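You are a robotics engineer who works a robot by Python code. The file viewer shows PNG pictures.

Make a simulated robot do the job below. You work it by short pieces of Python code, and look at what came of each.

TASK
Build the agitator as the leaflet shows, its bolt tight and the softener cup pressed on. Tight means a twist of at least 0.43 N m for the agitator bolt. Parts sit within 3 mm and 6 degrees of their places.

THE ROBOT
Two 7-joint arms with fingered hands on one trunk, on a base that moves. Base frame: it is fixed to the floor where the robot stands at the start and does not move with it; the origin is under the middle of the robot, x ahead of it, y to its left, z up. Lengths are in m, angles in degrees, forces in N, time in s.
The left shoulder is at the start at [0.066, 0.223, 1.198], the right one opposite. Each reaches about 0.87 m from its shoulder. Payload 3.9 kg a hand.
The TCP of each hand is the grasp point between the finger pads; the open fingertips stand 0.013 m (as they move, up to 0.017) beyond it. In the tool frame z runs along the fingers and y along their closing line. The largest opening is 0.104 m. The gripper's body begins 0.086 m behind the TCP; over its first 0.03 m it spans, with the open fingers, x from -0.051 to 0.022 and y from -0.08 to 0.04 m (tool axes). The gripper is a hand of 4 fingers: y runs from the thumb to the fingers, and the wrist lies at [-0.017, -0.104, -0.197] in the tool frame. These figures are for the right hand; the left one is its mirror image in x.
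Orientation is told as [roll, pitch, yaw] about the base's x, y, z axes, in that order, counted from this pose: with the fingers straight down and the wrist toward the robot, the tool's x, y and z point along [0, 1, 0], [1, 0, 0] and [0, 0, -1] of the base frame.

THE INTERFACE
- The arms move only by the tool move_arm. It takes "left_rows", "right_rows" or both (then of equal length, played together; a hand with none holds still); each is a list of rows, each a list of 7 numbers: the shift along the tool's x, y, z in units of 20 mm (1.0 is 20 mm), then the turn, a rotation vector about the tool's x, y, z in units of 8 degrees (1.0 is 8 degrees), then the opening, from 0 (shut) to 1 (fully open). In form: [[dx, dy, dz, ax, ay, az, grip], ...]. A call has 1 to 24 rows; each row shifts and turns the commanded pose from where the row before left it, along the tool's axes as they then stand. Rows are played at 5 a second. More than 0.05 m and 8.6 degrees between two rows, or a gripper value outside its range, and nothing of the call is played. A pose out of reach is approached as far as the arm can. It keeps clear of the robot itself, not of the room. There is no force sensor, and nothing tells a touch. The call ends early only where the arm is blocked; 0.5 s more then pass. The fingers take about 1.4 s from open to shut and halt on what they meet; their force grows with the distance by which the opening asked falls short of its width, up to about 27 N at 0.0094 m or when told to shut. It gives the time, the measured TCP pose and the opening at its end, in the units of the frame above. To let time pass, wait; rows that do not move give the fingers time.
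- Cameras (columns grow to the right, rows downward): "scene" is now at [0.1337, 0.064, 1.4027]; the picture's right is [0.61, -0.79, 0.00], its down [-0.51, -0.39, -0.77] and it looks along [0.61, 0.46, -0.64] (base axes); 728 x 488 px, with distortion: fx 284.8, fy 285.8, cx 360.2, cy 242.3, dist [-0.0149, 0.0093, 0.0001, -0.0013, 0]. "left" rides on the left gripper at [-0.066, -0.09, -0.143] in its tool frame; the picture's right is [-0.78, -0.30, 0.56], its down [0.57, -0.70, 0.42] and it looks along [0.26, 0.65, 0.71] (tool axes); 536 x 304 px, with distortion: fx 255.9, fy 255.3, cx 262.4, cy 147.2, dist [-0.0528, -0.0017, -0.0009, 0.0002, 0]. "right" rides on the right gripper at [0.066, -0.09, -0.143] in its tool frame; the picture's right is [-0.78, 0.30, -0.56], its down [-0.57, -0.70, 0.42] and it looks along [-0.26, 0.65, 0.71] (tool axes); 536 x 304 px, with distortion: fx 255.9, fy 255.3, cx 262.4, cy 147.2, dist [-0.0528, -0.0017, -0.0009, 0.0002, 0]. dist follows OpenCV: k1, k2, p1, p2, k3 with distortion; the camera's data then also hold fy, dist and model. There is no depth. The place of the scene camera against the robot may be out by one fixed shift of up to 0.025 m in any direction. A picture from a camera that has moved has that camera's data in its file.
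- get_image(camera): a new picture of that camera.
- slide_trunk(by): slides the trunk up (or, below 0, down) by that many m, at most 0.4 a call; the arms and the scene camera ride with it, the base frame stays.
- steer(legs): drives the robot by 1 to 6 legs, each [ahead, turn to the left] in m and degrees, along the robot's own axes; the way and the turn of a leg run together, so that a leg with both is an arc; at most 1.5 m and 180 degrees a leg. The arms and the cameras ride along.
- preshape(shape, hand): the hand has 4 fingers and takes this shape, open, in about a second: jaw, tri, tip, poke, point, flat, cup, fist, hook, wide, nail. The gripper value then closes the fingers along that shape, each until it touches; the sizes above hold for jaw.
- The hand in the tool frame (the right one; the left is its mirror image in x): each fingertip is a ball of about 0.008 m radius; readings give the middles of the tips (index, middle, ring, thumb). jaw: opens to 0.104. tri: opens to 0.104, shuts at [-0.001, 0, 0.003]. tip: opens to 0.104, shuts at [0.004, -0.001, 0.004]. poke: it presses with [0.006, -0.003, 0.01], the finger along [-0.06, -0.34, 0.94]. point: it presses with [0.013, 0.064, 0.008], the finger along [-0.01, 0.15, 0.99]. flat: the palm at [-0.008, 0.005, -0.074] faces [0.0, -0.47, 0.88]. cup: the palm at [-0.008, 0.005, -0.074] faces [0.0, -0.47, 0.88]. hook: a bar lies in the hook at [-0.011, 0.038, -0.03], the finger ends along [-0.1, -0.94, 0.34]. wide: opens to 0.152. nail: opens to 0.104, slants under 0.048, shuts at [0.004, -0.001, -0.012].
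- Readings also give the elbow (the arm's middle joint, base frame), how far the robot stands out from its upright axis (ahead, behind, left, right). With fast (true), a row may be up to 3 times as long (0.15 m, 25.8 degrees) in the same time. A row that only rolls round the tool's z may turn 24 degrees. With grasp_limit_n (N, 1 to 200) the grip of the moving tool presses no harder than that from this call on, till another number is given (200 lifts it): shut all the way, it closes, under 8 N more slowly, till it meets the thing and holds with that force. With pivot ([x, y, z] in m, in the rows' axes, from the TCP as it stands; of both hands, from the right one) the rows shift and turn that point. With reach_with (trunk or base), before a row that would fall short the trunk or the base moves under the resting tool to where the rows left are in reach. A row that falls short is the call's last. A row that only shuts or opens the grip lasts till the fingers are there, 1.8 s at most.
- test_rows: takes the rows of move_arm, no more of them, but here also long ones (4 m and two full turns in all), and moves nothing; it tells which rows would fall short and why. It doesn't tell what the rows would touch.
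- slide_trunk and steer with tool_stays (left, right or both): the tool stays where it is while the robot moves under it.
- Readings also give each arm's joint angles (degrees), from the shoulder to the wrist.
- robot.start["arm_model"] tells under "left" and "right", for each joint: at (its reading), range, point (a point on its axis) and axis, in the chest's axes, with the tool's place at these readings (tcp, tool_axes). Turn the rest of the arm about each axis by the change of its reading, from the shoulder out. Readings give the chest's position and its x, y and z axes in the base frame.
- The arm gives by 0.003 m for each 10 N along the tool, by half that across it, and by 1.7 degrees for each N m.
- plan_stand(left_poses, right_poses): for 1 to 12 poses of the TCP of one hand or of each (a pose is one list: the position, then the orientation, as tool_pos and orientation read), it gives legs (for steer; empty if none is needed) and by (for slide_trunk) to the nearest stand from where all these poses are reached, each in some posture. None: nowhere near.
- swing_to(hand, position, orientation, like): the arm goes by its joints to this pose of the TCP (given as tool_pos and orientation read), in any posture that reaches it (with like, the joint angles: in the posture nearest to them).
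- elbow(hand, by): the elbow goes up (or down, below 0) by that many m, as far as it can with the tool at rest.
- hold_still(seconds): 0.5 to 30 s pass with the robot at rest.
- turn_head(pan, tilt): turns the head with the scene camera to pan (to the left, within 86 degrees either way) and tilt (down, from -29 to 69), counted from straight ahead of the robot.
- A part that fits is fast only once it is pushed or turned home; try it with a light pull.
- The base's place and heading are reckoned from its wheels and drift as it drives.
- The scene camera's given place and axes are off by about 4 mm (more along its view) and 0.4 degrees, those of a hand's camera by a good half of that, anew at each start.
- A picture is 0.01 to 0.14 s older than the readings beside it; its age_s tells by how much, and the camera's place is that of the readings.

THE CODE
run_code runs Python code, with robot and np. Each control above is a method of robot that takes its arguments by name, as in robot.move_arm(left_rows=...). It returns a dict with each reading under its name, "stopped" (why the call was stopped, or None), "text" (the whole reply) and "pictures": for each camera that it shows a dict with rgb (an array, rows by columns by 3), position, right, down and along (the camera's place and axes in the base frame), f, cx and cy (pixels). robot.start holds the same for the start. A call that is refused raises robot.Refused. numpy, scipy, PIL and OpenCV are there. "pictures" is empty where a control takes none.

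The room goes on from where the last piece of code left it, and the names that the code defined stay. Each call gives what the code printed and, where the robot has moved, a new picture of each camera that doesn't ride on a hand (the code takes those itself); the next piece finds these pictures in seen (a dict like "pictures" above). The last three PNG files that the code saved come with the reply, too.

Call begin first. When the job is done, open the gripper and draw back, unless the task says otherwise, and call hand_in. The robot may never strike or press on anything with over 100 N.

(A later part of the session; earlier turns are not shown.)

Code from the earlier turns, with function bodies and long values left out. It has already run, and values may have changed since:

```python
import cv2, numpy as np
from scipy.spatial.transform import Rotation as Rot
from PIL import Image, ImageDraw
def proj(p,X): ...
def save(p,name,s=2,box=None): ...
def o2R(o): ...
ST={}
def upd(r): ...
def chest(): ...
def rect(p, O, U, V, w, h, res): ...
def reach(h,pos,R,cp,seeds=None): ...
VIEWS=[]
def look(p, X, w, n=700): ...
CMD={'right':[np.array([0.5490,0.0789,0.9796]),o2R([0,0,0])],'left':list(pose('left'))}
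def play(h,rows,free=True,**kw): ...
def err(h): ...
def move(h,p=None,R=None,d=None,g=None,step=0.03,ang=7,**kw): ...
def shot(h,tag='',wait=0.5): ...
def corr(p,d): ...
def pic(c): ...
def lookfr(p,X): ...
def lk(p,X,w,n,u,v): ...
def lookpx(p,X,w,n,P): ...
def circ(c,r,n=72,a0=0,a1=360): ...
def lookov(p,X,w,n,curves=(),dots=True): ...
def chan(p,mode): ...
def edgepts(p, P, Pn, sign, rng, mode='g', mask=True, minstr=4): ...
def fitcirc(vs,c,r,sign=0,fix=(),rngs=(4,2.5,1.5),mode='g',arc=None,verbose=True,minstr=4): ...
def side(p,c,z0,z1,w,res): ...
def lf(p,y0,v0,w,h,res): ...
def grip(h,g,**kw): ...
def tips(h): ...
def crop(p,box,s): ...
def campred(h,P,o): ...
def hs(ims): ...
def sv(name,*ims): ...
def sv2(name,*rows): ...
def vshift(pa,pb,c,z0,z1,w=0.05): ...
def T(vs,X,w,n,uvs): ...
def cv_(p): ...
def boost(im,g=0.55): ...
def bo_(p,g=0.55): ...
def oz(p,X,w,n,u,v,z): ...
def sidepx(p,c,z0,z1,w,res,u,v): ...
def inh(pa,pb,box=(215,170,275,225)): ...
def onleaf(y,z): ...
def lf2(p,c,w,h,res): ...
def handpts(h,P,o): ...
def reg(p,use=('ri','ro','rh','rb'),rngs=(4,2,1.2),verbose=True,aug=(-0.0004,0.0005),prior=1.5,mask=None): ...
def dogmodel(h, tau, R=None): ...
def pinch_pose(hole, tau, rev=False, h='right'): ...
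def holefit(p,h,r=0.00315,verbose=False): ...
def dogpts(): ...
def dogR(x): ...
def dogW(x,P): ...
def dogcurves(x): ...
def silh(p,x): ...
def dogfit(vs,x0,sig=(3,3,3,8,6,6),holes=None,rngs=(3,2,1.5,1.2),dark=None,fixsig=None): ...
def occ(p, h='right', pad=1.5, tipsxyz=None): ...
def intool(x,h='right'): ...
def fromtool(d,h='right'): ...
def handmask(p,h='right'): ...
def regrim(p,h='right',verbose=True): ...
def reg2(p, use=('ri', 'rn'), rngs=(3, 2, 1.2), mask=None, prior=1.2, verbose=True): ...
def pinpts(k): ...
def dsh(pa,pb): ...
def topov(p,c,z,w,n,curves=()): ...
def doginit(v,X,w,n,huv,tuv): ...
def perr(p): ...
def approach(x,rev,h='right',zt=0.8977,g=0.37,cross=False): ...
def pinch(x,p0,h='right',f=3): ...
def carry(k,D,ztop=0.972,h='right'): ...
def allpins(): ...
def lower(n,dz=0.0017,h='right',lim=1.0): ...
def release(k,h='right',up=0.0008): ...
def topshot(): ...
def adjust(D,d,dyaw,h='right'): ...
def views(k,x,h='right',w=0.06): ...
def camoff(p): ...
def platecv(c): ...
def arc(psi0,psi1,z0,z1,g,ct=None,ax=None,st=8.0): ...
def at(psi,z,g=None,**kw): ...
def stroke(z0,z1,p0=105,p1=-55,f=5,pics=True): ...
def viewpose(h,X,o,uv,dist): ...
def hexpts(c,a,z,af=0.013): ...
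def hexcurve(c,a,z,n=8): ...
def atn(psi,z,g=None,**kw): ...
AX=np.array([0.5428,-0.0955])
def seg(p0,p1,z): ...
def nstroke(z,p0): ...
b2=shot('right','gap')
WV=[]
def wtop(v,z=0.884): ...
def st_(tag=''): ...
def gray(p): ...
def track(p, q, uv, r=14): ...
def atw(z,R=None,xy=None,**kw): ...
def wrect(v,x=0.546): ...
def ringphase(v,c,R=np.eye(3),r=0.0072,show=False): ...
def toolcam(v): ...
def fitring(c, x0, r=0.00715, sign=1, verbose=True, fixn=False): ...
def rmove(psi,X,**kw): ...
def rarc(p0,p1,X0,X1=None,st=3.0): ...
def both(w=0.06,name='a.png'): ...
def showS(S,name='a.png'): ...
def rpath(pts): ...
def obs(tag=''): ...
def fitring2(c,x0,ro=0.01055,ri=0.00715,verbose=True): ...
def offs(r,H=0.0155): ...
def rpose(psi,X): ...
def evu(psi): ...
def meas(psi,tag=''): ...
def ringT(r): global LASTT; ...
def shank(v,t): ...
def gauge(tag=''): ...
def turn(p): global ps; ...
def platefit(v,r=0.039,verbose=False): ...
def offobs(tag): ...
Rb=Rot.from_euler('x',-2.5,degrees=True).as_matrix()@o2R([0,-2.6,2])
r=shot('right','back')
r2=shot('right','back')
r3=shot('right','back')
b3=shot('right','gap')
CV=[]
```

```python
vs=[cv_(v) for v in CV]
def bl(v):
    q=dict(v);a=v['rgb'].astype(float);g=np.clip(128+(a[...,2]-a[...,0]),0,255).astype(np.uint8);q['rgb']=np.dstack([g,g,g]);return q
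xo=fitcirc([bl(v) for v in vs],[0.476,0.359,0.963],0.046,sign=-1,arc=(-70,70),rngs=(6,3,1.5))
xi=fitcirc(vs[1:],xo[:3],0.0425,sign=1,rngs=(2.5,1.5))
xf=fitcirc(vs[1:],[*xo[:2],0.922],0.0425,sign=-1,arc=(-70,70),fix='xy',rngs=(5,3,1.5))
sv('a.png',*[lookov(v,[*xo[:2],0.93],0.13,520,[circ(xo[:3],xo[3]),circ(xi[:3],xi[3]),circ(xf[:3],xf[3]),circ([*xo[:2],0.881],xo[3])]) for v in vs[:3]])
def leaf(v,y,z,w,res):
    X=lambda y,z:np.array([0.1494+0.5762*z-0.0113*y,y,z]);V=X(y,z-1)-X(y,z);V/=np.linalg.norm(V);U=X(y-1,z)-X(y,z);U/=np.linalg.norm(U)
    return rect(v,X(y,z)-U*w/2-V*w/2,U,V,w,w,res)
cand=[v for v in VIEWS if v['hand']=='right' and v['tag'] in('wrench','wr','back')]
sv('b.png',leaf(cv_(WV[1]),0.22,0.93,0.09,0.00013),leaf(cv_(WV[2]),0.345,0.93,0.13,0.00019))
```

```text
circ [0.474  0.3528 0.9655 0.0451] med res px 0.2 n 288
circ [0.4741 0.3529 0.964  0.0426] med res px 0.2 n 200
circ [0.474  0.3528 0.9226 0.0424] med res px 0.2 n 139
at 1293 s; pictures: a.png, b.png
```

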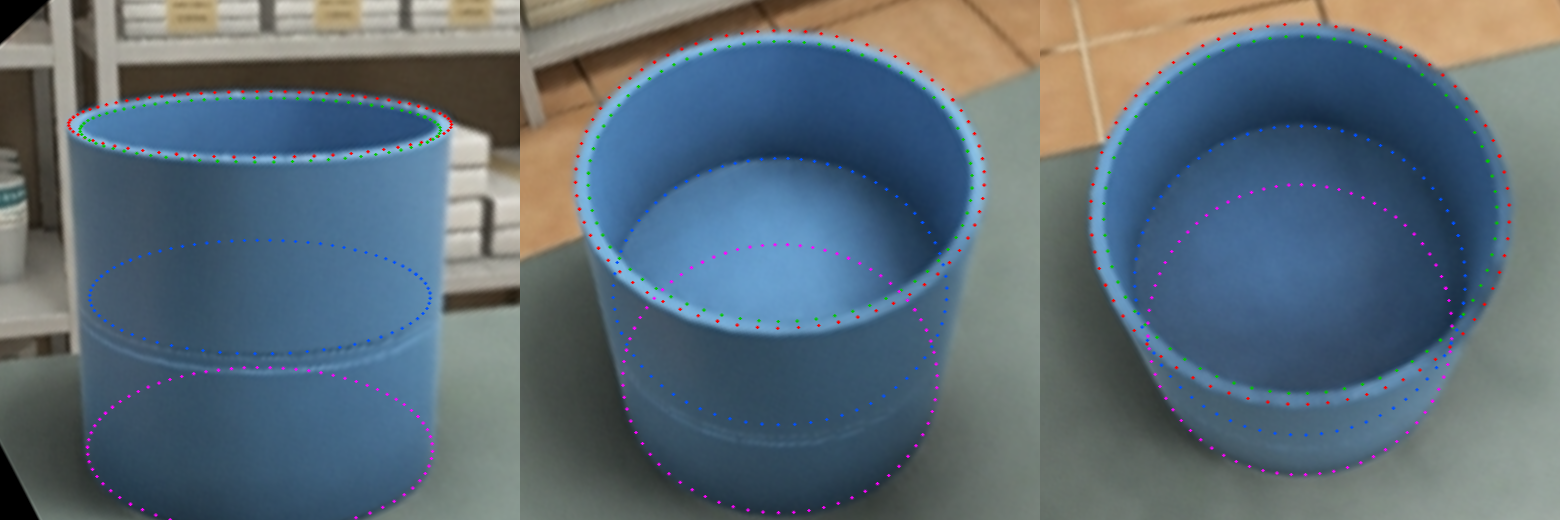

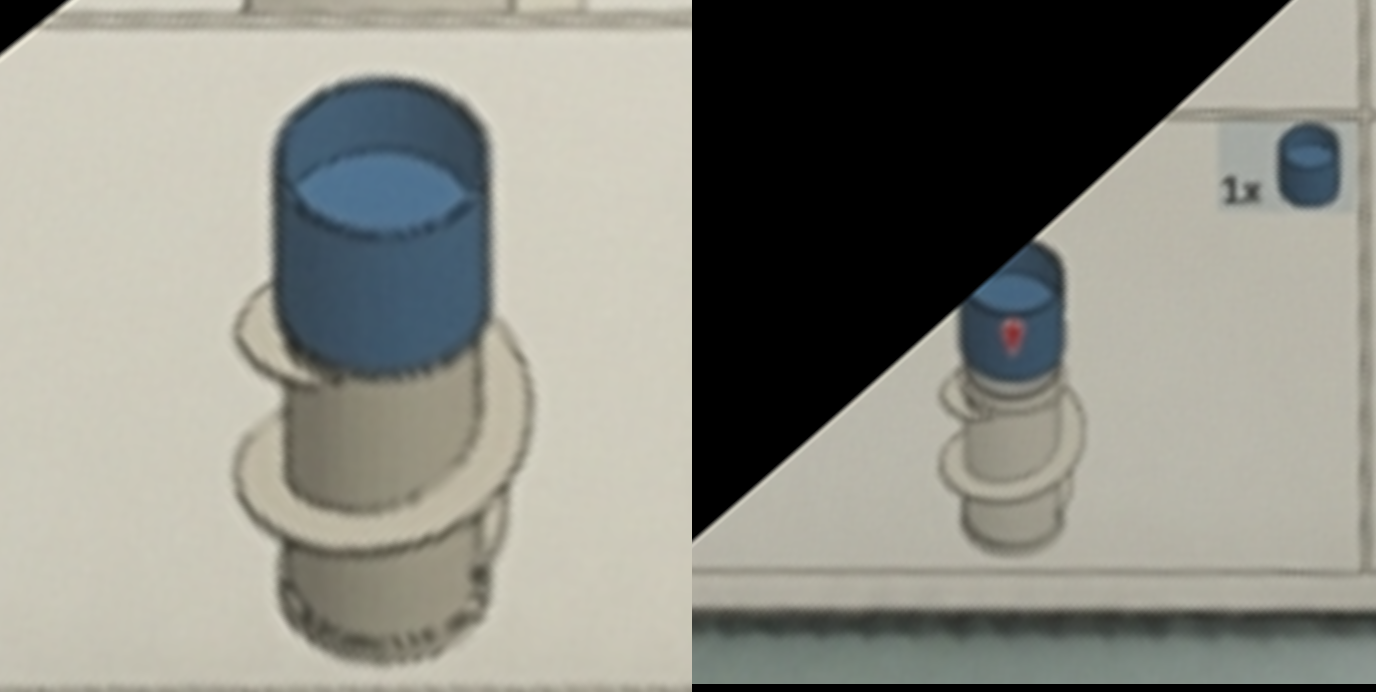

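```python
CUP=np.array([0.4740,0.3528]);Rc_=o2R([0,0,50]);CC=np.array([-0.0006,-0.0005,0])
grip('right',1.0,grasp_limit_n=8);print((tips('right')*1e3).round(1))
move('right',np.r_[CUP,1.01]-Rc_@CC,Rc_);move('right',np.r_[CUP,0.982]-Rc_@CC,step=0.01);c0=shot('right','cup');print(err('right'))
x=fitcirc([cv_(c0)],[*CUP,0.964],0.0426,sign=1,fix='r',rngs=(3,1.5));
P,R=CMD['right'];tp=[P+R@t for t in tips('right')[[0,1,3]]];print([round(np.linalg.norm(t[:2]-x[:2])*1e3,1) for t in tp])
im=c0['rgb'].copy()
for u,w in proj(cv_(c0),circ(x[:3],x[3])): cv2.circle(im,(int(u),int(w)),1,(255,0,0),-1)
Image.fromarray(im).resize((1340,760),Image.LANCZOS).save('a.png')
```

```text
[[ 11.7  59.3   3.4]
 [-10.3  59.2   3.4]
 [-30.   -6.9 -53.5]
 [ -0.3 -59.9   1.2]]
(array([-0.9, -0.2, -2.2]), array([ 0.28,  0.02, -0.1 ]))
circ [0.4739 0.3517 0.9663 0.0426] med res px 0.2 n 45
[np.float64(62.0), np.float64(61.3), np.float64(58.5)]
at 1297 s; pictures: scene, a.png
```

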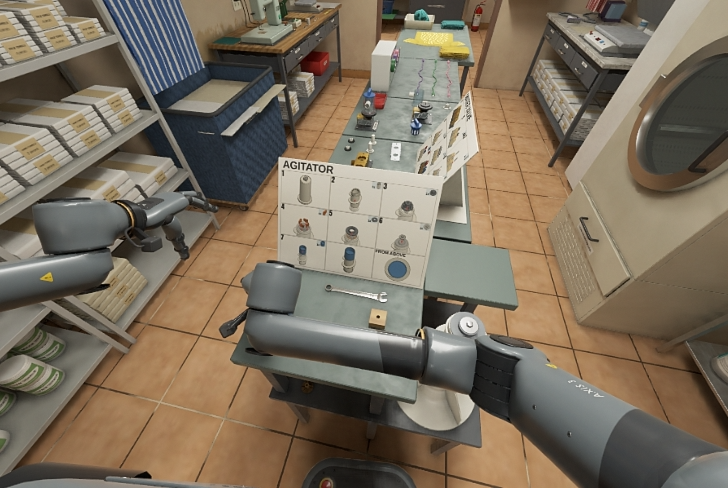

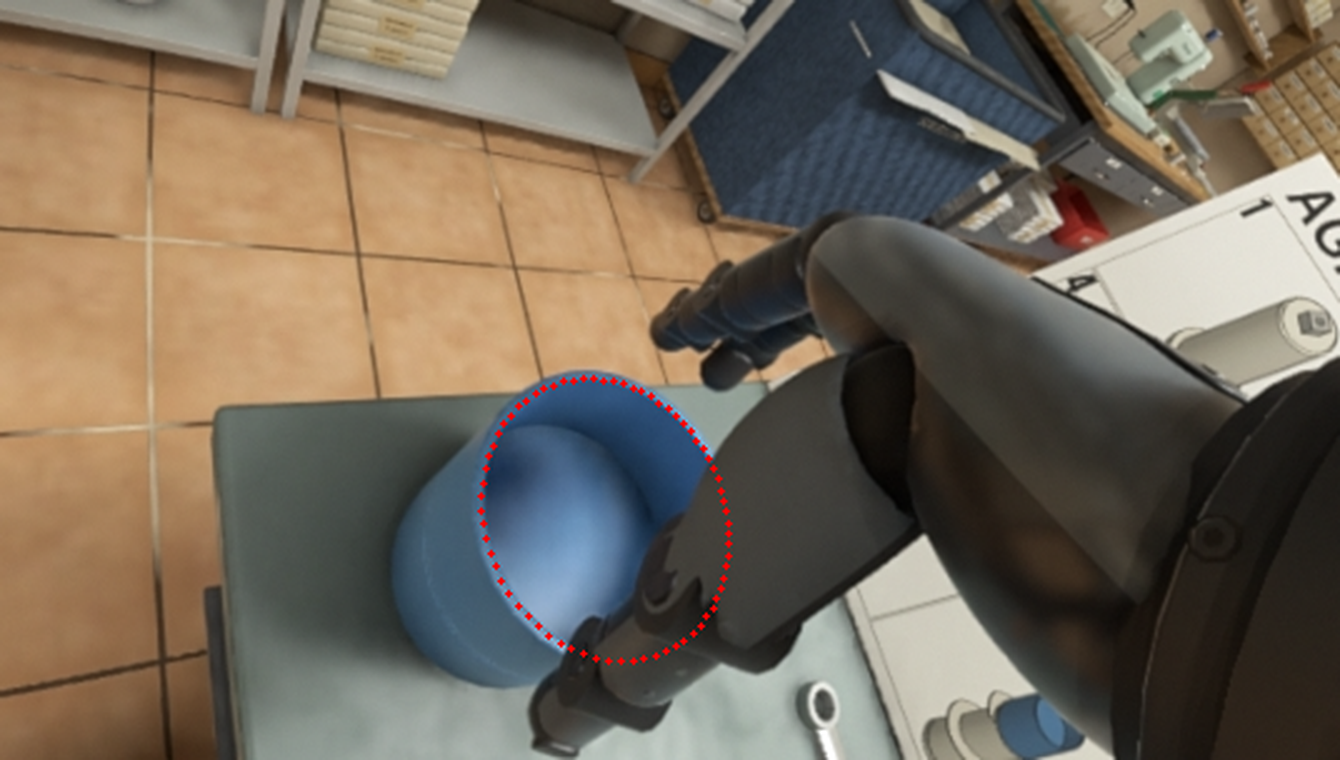

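```python
CUP=np.array([0.4734,0.3516])
move('right',np.r_[CUP,0.9565]-Rc_@CC,step=0.006);c1=shot('right','cup');st_('down')
grip('right',0,grasp_limit_n=6);c2=shot('right','cup');st_('closed')
move('right',d=[0,0,0.008],step=0.004);c3=shot('right','cup');st_('lift')
grip('right',0,grasp_limit_n=16);c4=shot('right','cup');st_('16')
L=[crop(a,(130,90,340,304),3.3) for a in (c1,c2,c3,c4)];sv2('a.png',L[:2],L[2:])
```

```text
down gap 0.0968 [[11.7, 59.3, 3.4], [-10.3, 59.2, 3.4], [-0.3, -59.9, 1.2]] (array([ 0.9, -0.6,  0.1]), array([ 0.28,  0.02, -0.1 ]))
closed gap 0.0857 [[11.9, 51.5, 3.7], [-10.2, 49.9, 4.6], [-0.5, -50.8, 3.2]] (array([ 0.9, -0.4,  0.2]), array([ 0.28,  0.02, -0.1 ]))
lift gap 0.0852 [[11.9, 51.5, 3.7], [-10.2, 49.9, 4.6], [-0.5, -50.8, 3.2]] (array([-1.1, -0.7, -1.3]), array([ 0.28,  0.02, -0.1 ]))
16 gap 0.0848 [[11.9, 51.5, 3.7], [-10.2, 49.9, 4.6], [-0.2, -49.0, 3.0]] (array([-1.1, -0.7, -1.3]), array([ 0.28,  0.02, -0.1 ]))
at 1306 s; pictures: scene, a.png
```

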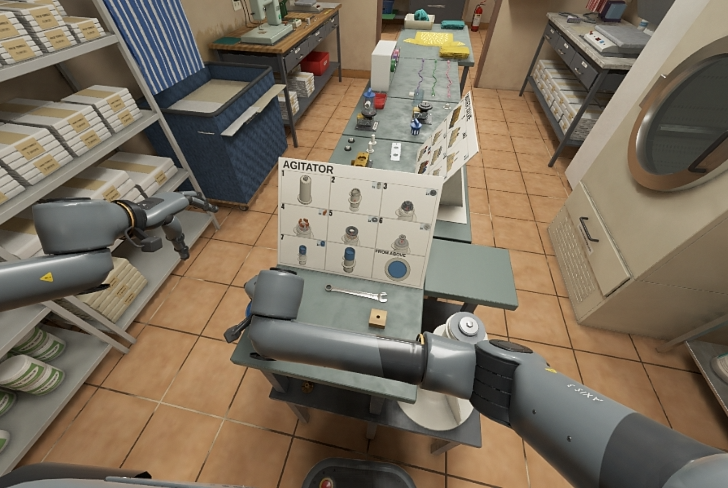

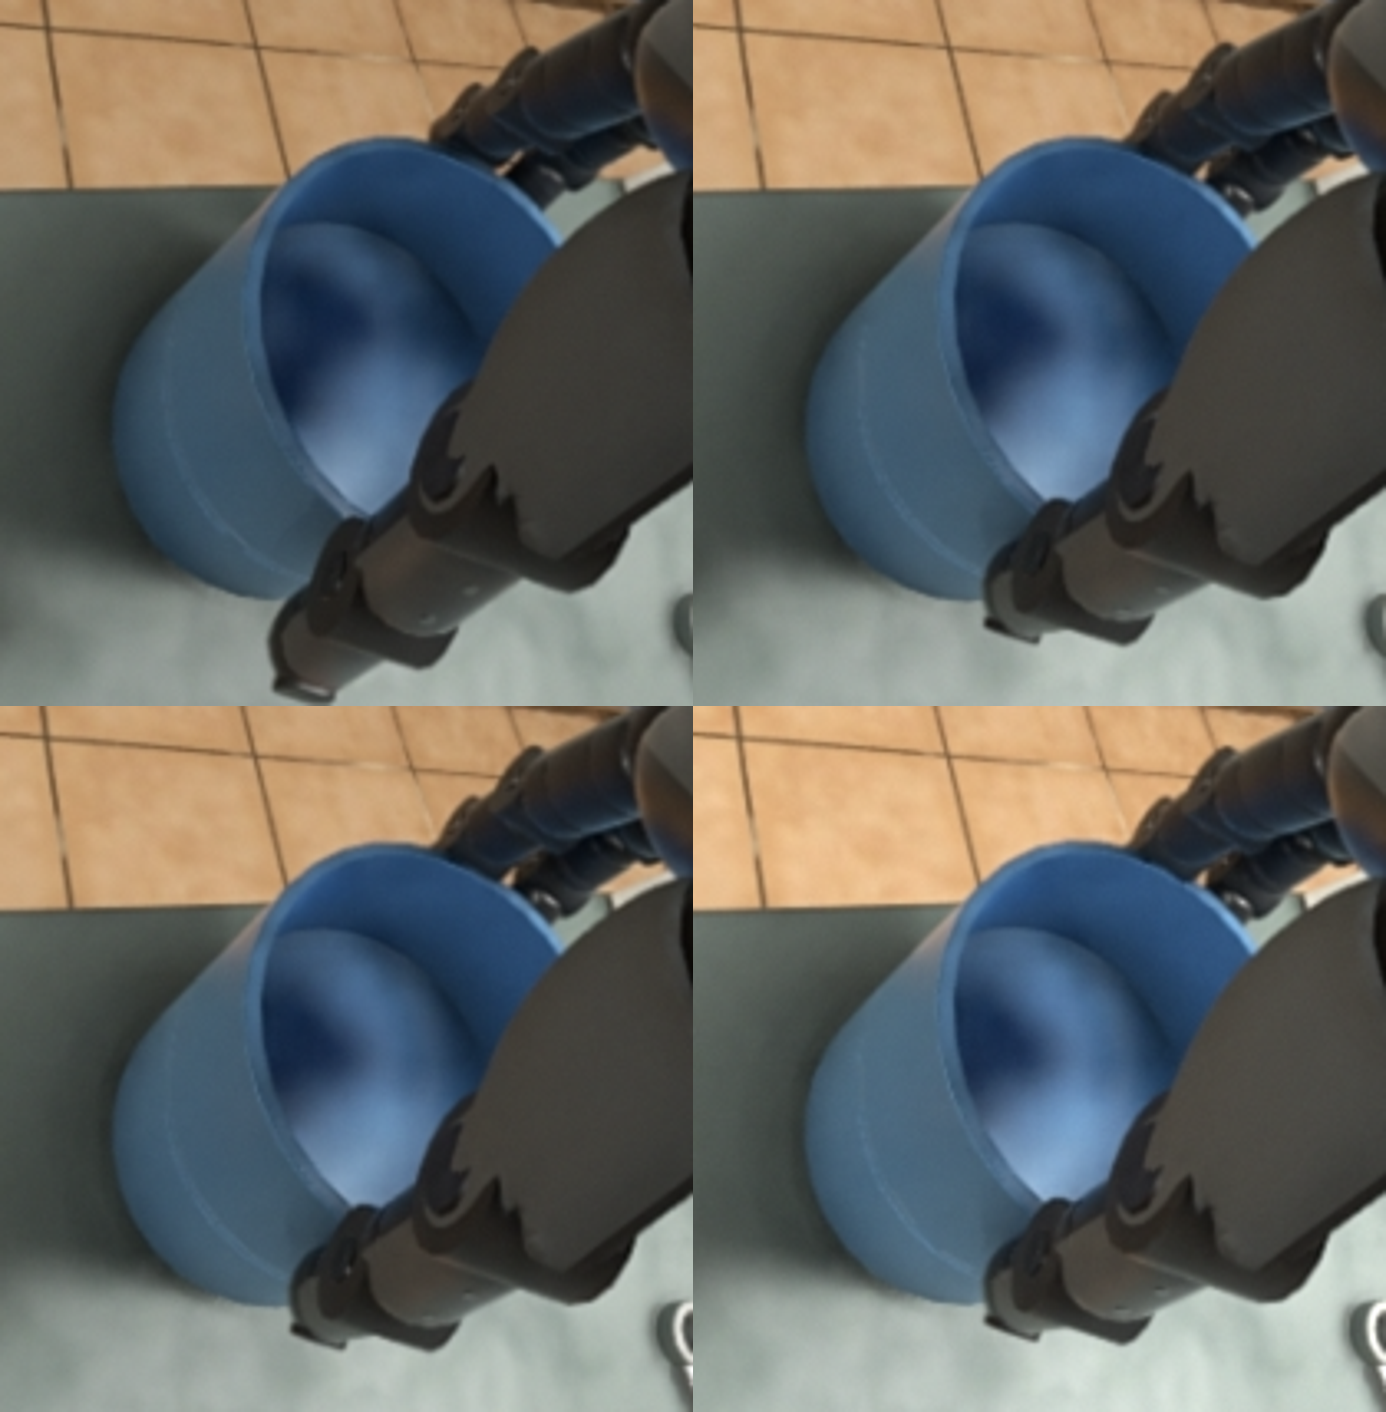

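```python
move('right',d=[0,0,0.03],step=0.01);move('right',[0.49,0.30,1.07],step=0.02);move('right',[0.53,0.05,1.08],step=0.025);move('right',[0.5425,-0.0955,1.12],step=0.025);st_()
move('left',[0.58,0.25,1.08],[0,-30,-70]);move('left',[0.64,0.075,0.985],[0,-52,-65],step=0.02)
c5=shot('right','cup');l5=shot('left','cup',0);st_();print(err('left'),track(c4,c5,(205,165),14))
sv('a.png',crop(l5,(200,0,536,304),3));save(c5,'b.png',2)
```

```text
gap 0.0848 [[11.5, 50.3, 4.4], [-10.2, 49.9, 4.6], [-0.2, -49.0, 3.0]] (array([-0.6, -1.9, -3. ]), array([ 0.13,  0.15, -0.  ]))
 gap 0.0849 [[11.8, 51.0, 4.2], [-10.2, 49.9, 4.6], [-0.1, -48.5, 2.9]] (array([-0.4, -0.8, -2.6]), array([0.21, 0.09, 0.  ]))
(array([-0.4,  0.9,  1.4]), array([-0.05,  0.11, -0.16])) (array([ 12.0793, -15.8989], dtype=float32), 0.591)
at 1319 s; pictures: scene, a.png, b.png
```

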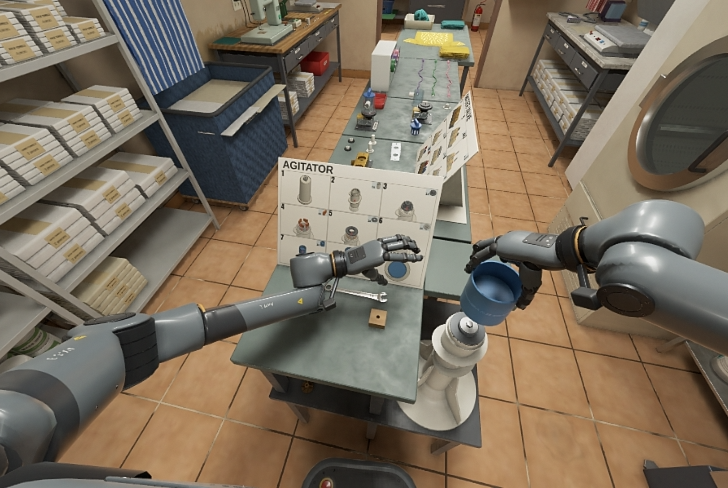

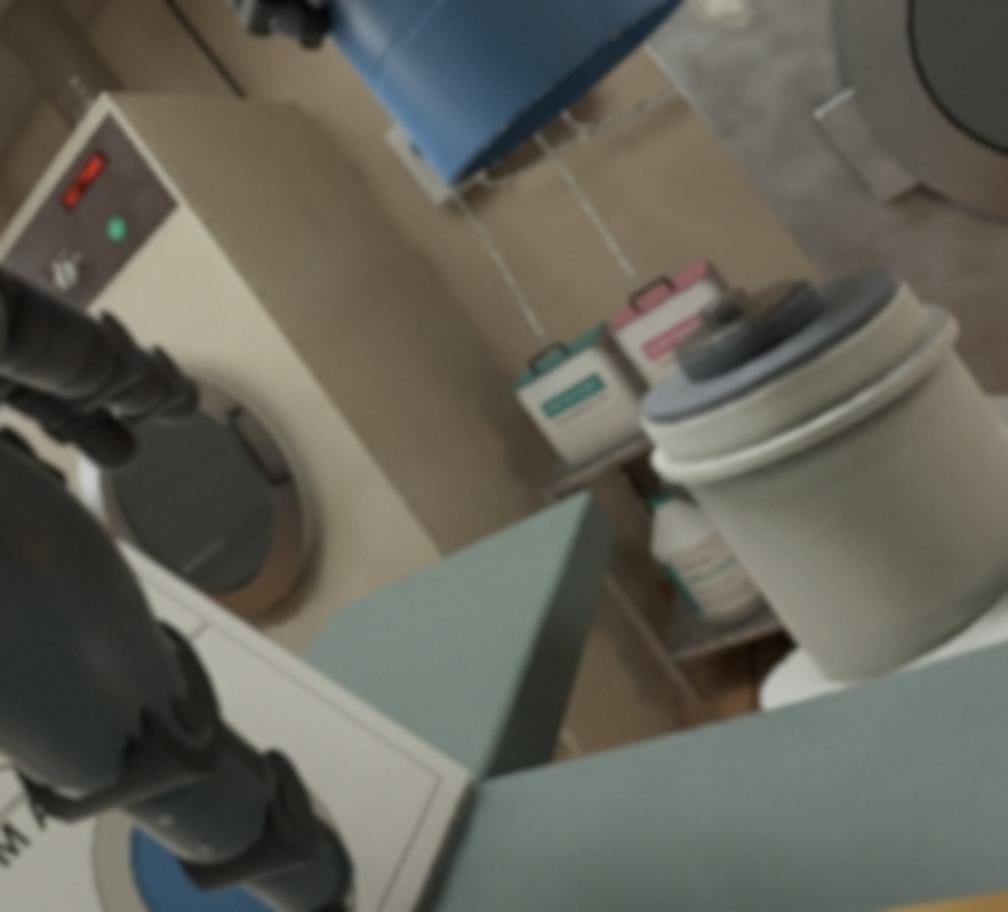

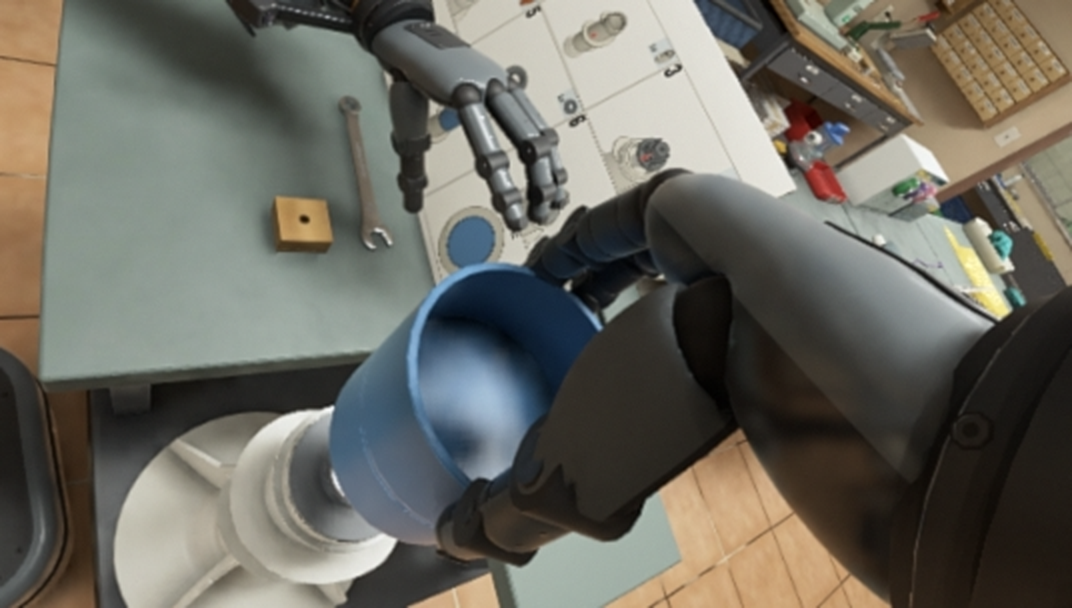

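```python
move('right',[0.5425,-0.0955,1.04],step=0.015);c6=shot('right','cup');l6=shot('left','cup',0);st_()
def cupfit(v):
    c=cv_(v);P,R=v['cmd']
    top_=fitcirc([c],P+[0,0,0.0095],0.0426,sign=1,fix='r',arc=(-10,170),rngs=(4,2,1.5),verbose=False)
    bot=fitcirc([bl(c)],[*top_[:2],top_[2]-0.0835],0.0455,sign=-1,fix='zr',arc=(100,250),rngs=(4,2,1.5),verbose=False)
    return top_,bot
for v in (c1,c4,c5,c6):
    t_,b_=cupfit(v);print(((t_[:3]-v['cmd'][0])*1e3).round(1),((b_[:3]-v['cmd'][0])*1e3).round(1))
rim=fitcirc([cv_(c6)],[*AX,0.9225],0.0455,sign=-1,fix='zr',arc=(110,250),rngs=(3,2,1.5))
sv('a.png',lookov(cv_(c6),[*AX,0.99],0.2,800,[circ(t_[:3],t_[3]),circ(b_[:3],b_[3]),circ(rim[:3],rim[3]),circ([*AX,0.943],0.039)]),side(l6,AX,0.90,1.05,0.14,0.00019))
```

```text
gap 0.0852 [[11.8, 51.0, 4.2], [-10.2, 49.9, 4.6], [-0.1, -48.5, 2.9]] (array([ 0.6, -0.9, -2.4]), array([0.21, 0.09, 0.  ]))
[2.  1.5 7.2] [  0.6   0.7 -76.3]
[2.8 2.7 6.2] [  0.8   0.9 -77.3]
[1.3 1.6 8.1] [  0.9   0.6 -75.4]
[2.9 2.6 5.2] [  1.6   0.3 -78.3]
circ [ 0.5399 -0.0933  0.9225  0.0455] med res px 0.49 n 30
at 1321 s; pictures: scene, a.png
```

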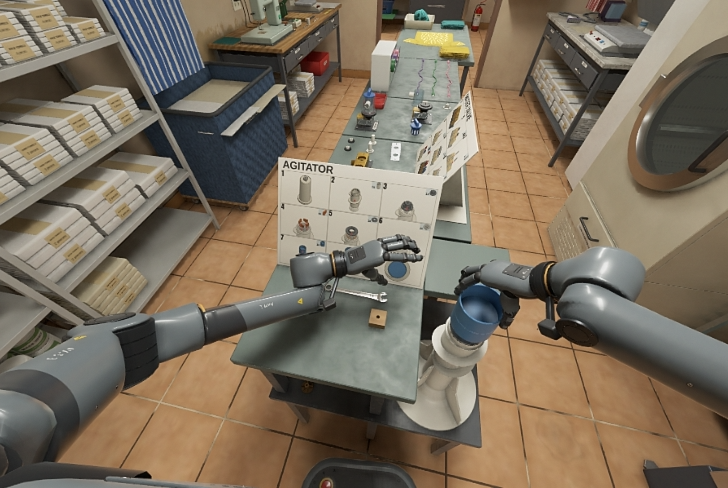

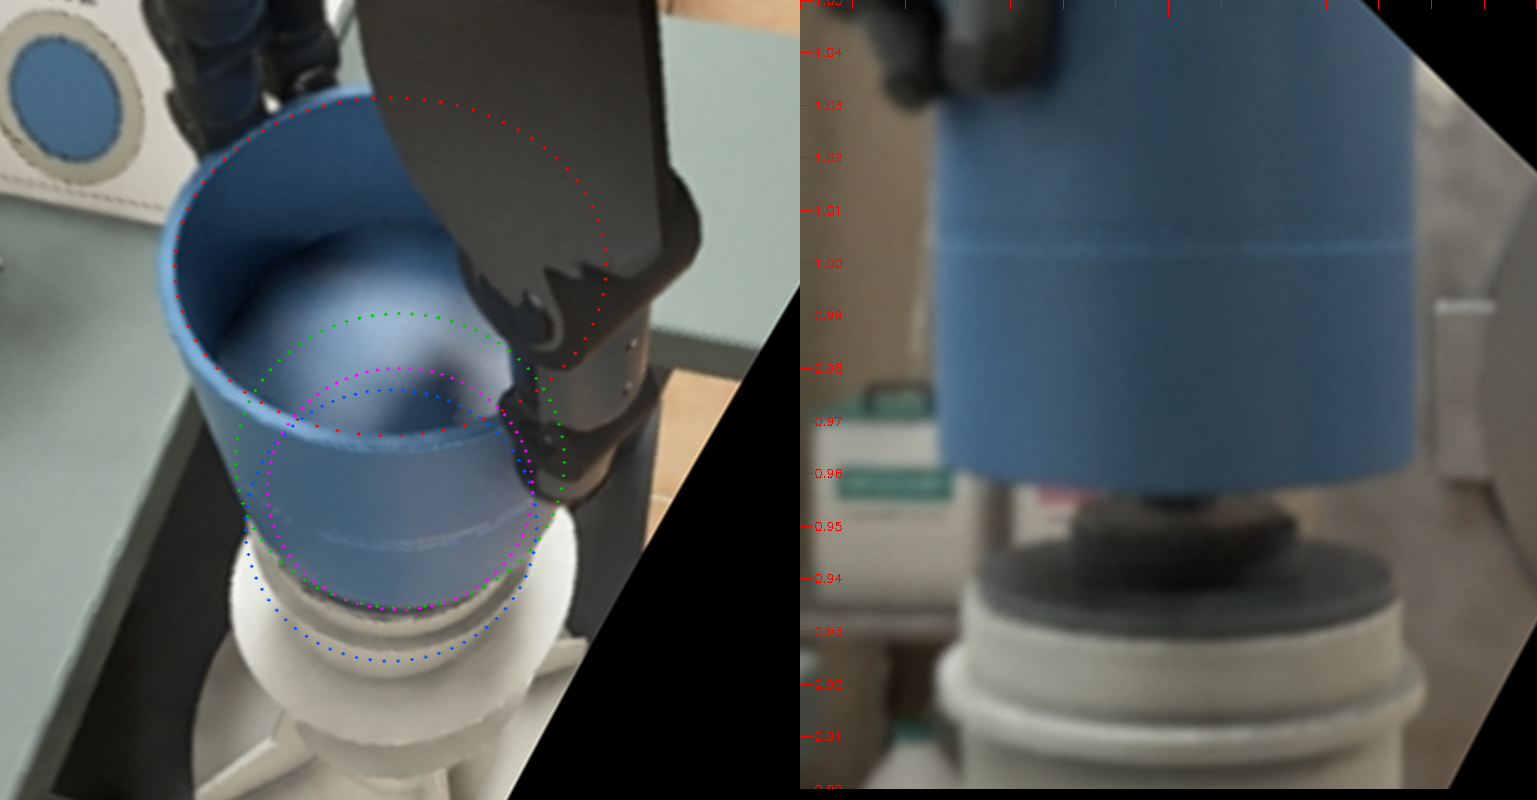

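```python
CXY=np.array([0.5418,-0.0955]);S=[]
for z in [1.026,1.019,1.014]:
    move('right',[*CXY,z],step=0.004);r=shot('right','cup');l=shot('left','cup',0);S.append((r,l));st_(z)
def showC(S,name='a.png'): sv2(name,[look(cv_(r),[*AX,0.935],0.13,500) for r,l in S],[side(cv_(l),AX,0.90,0.98,0.125,0.00025)[:, :500] for r,l in S])
showC(S)
```

```text
1.026 gap 0.0852 [[11.8, 51.0, 4.2], [-10.2, 49.9, 4.6], [-0.1, -48.5, 2.9]] (array([-0. , -1.3, -1.9]), array([0.21, 0.09, 0.  ]))
1.019 gap 0.0852 [[11.8, 51.0, 4.2], [-10.2, 49.9, 4.6], [-0.1, -48.5, 2.9]] (array([ 1.7, -0.5, -1.7]), array([ 0.13,  0.15, -0.  ]))
1.014 gap 0.0852 [[11.8, 51.0, 4.2], [-10.2, 49.9, 4.6], [-0.1, -48.5, 2.9]] (array([ 0.2, -1.7, -1. ]), array([0.21, 0.09, 0.  ]))
at 1326 s; pictures: scene, a.png
```

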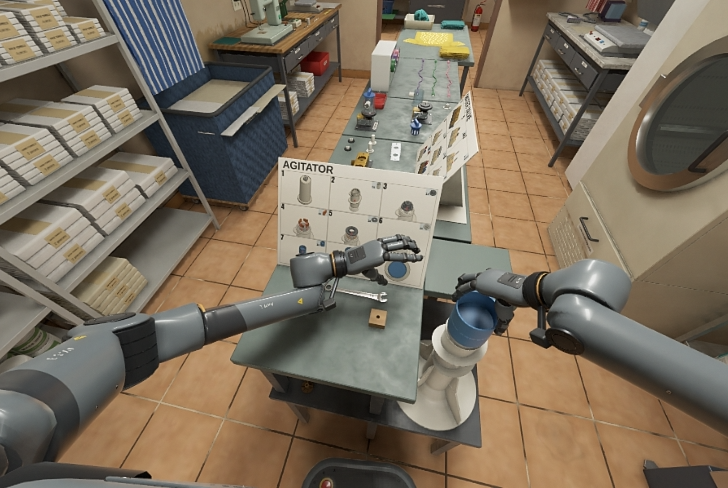

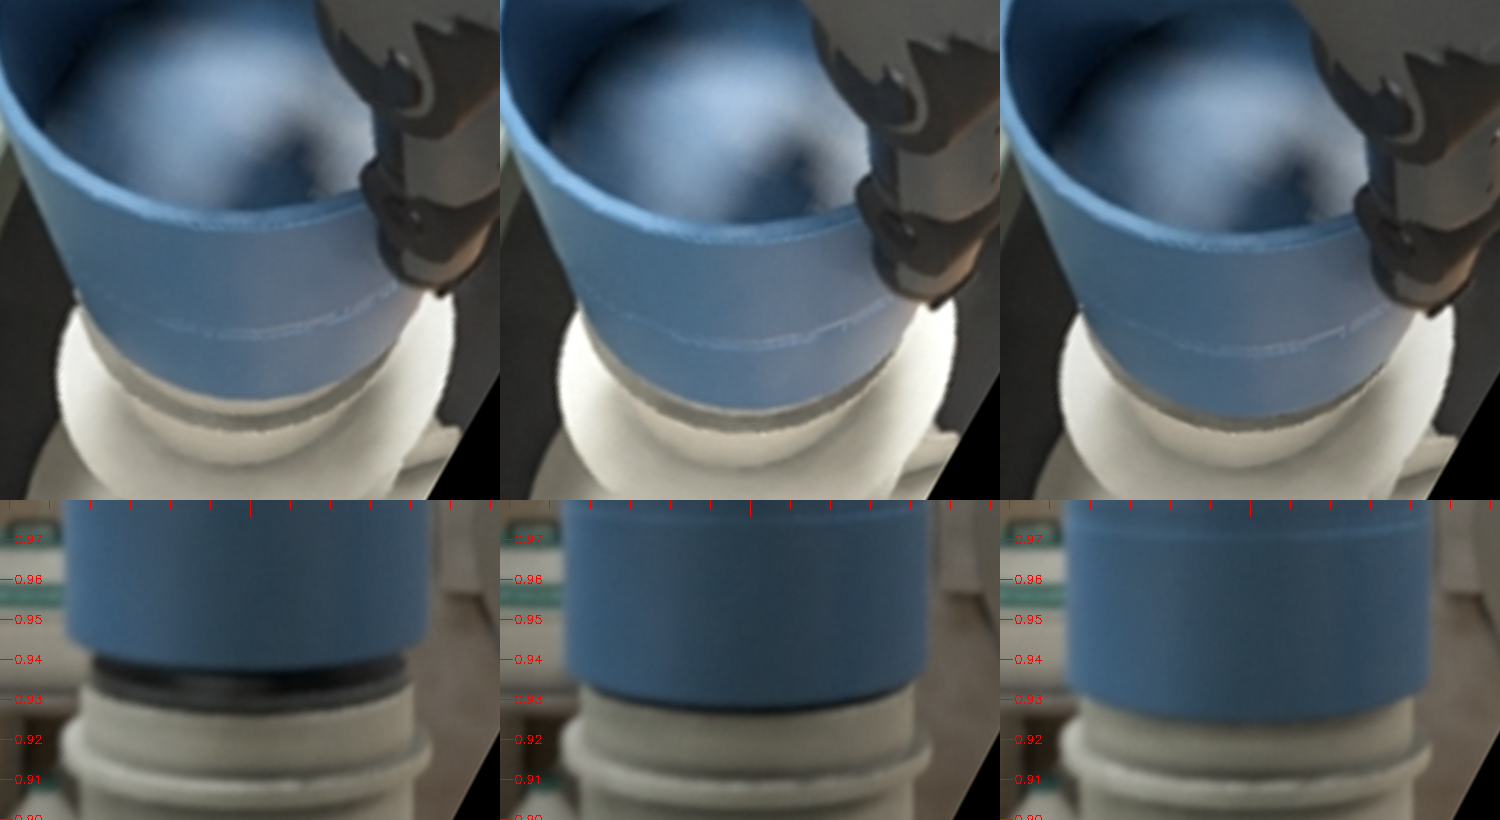

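```python
S=[]
for z in [1.011,1.008,1.005]:
    move('right',[*CXY,z],step=0.002);r=shot('right','cup');l=shot('left','cup',0);S.append((r,l));st_(z)
    if err('right')[0][2]>6: break
showC(S)
```

```text
1.011 gap 0.0851 [[11.8, 51.0, 4.2], [-10.2, 49.9, 4.6], [-0.1, -48.5, 2.9]] (array([-0.6, -2.3, -1.8]), array([0.21, 0.09, 0.  ]))
1.008 gap 0.0851 [[11.8, 51.0, 4.2], [-10.2, 49.9, 4.6], [-0.1, -48.5, 2.9]] (array([-0.4,  0. , -1.7]), array([0.21, 0.09, 0.  ]))
1.005 gap 0.0852 [[11.8, 51.0, 4.2], [-10.2, 49.9, 4.6], [-0.1, -48.5, 2.9]] (array([ 1.2, -1.1, -1.8]), array([0.21, 0.09, 0.  ]))
at 1330 s; pictures: scene, a.png
```

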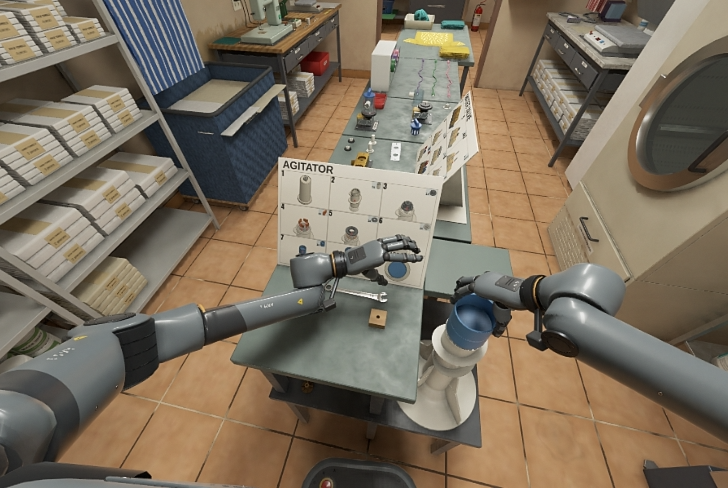

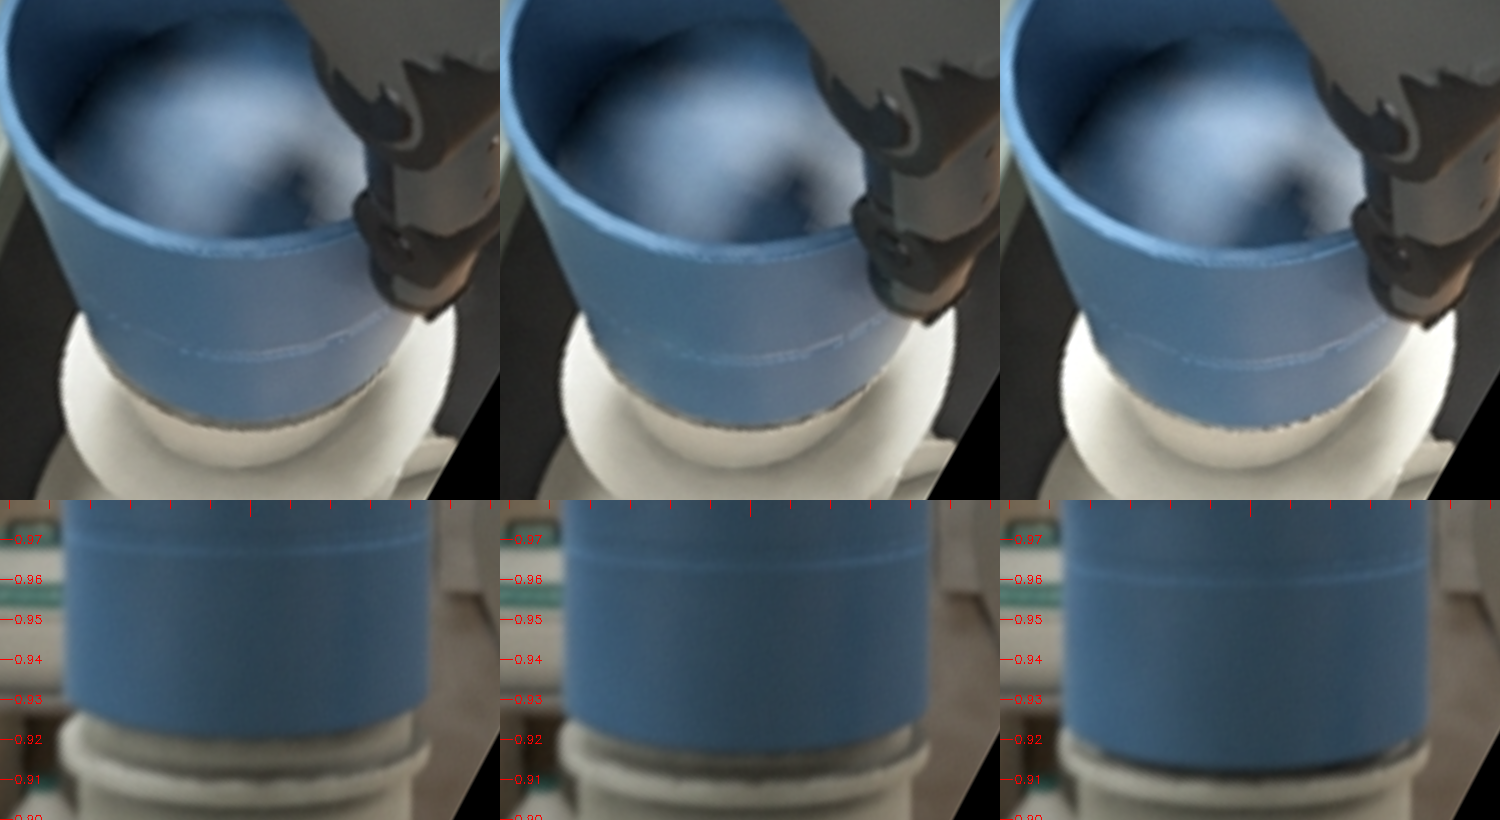

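```python
S=[];grip('right',0,grasp_limit_n=26)
for z in [1.0025,1.000,0.9975,0.995]:
    move('right',[*CXY,z],step=0.0015);r=shot('right','cup');l=shot('left','cup',0);S.append((r,l));st_(z)
    if err('right')[0][2]>8: break
def showG(S,name='a.png'): sv2(name,*[[side(cv_(l),AX,0.90,0.93,0.11,0.00011),crop(r,(150,150,330,232),3.3)] for r,l in S])
showG(S)
```

```text
1.0025 gap 0.0839 [[11.4, 49.7, 3.8], [-10.2, 49.9, 4.6], [-0.9, -47.6, 3.7]] (array([-0.1, -1. , -1.4]), array([ 0.13,  0.15, -0.  ]))
1.0 gap 0.0839 [[11.4, 49.7, 3.8], [-10.2, 49.9, 4.6], [-0.9, -47.6, 3.7]] (array([-1.1, -1.7, -1.9]), array([0.21, 0.09, 0.  ]))
0.9975 gap 0.0838 [[11.4, 49.7, 3.8], [-10.2, 49.9, 4.6], [-0.9, -47.6, 3.7]] (array([ 0.7, -1.5,  0.1]), array([ 0.37, -0.18,  0.1 ]))
0.995 gap 0.0836 [[11.4, 49.7, 3.8], [-10.2, 49.9, 4.6], [-0.9, -47.6, 3.7]] (array([ 0.8, -1.2,  2.4]), array([ 0.38, -0.32,  0.1 ]))
at 1337 s; pictures: scene, a.png
```

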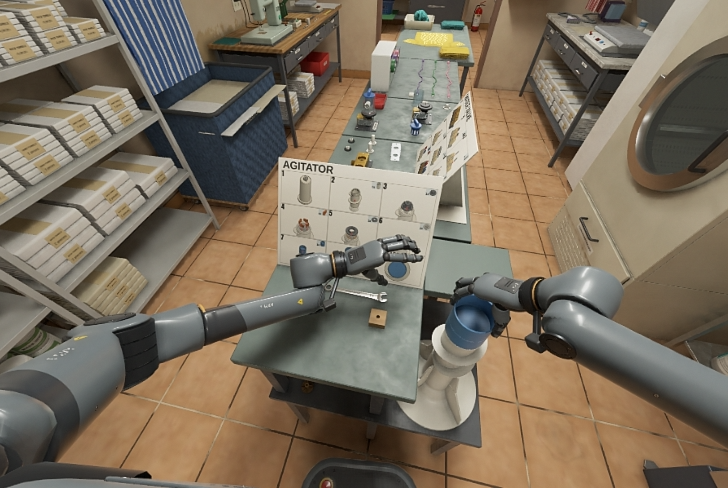

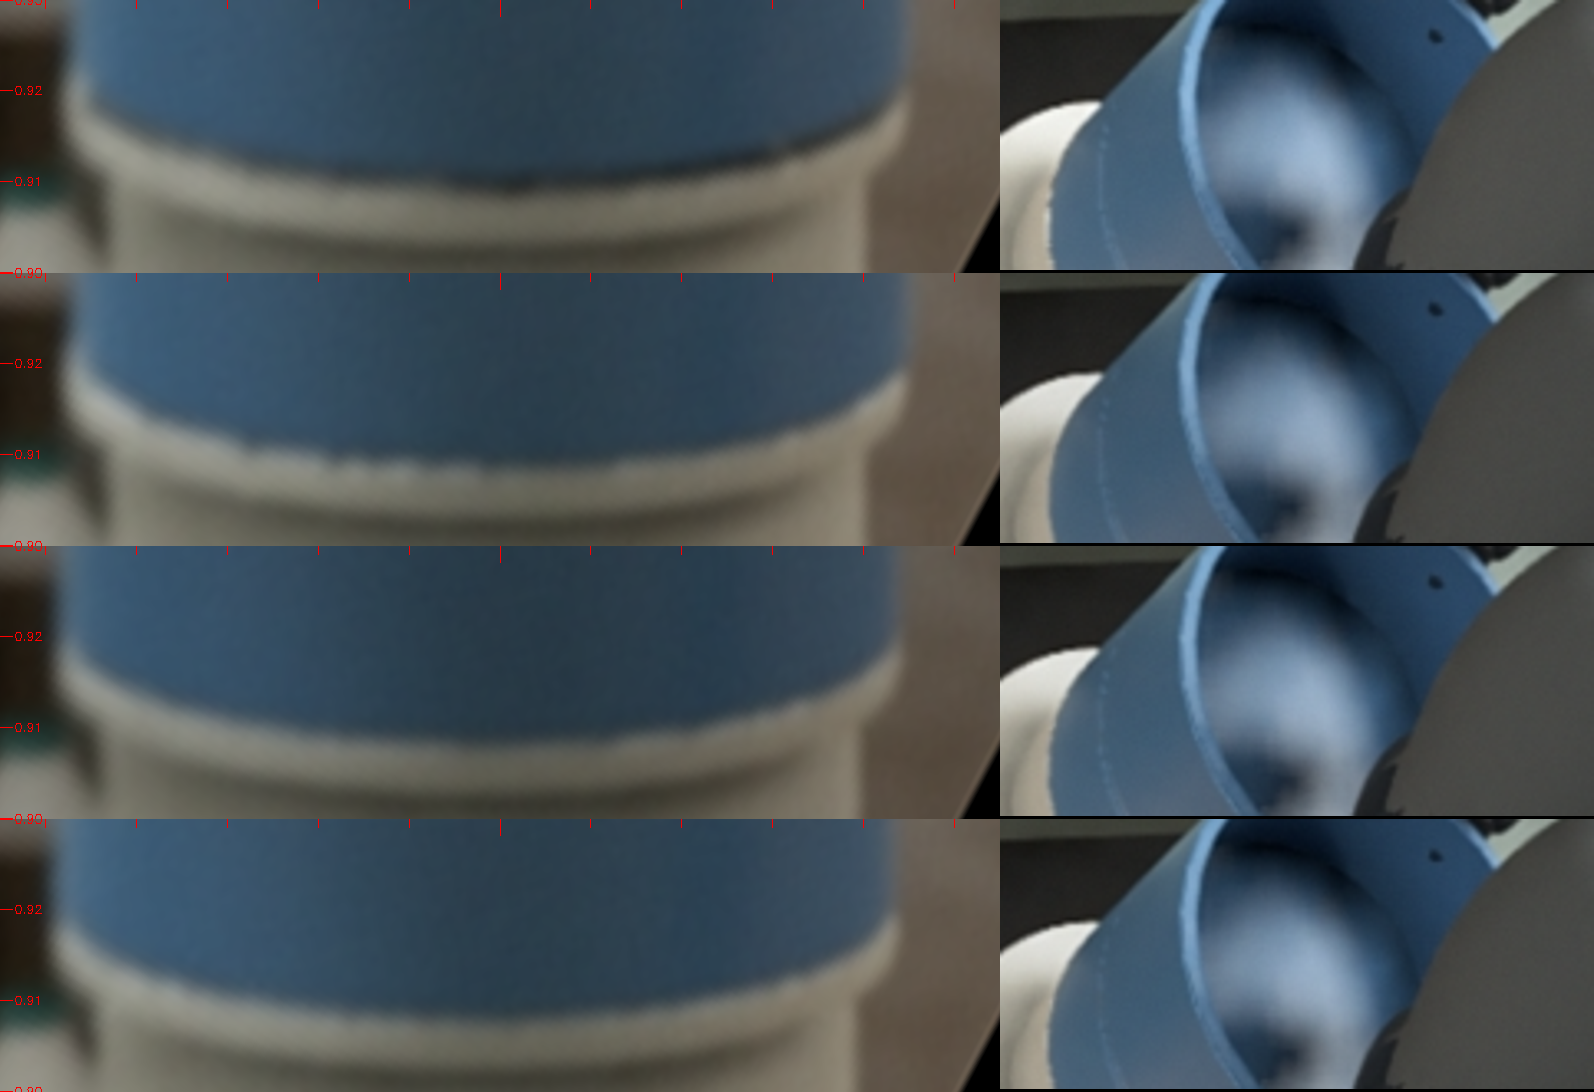

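```python
S=[]
for z in [0.9915,1.000,1.002,1.0035]:
    move('right',[*CXY,z],step=0.0015);r=shot('right','cup');l=shot('left','cup',0);S.append((r,l));st_(z)
showG(S)
```

```text
0.9915 gap 0.0833 [[11.4, 49.7, 3.8], [-10.2, 49.9, 4.6], [-1.4, -48.4, 3.0]] (array([ 0.3, -0.7,  5.9]), array([ 0.4 , -0.46, -0.  ]))
1.0 gap 0.0833 [[11.4, 49.7, 3.8], [-10.2, 49.9, 4.6], [-0.4, -48.2, 2.6]] (array([ 0. , -1. , -2.1]), array([ 0.37, -0.18,  0.2 ]))
1.002 gap 0.0833 [[11.4, 49.7, 3.8], [-10.2, 49.9, 4.6], [-0.4, -48.2, 2.6]] (array([-0.3, -1.2, -3.9]), array([0.28, 0.02, 0.  ]))
1.0035 gap 0.0836 [[11.4, 49.7, 3.8], [-10.2, 49.9, 4.6], [-0.4, -48.2, 2.6]] (array([-0.4, -0.4, -3.9]), array([0.21, 0.09, 0.  ]))
at 1343 s; pictures: scene, a.png
```

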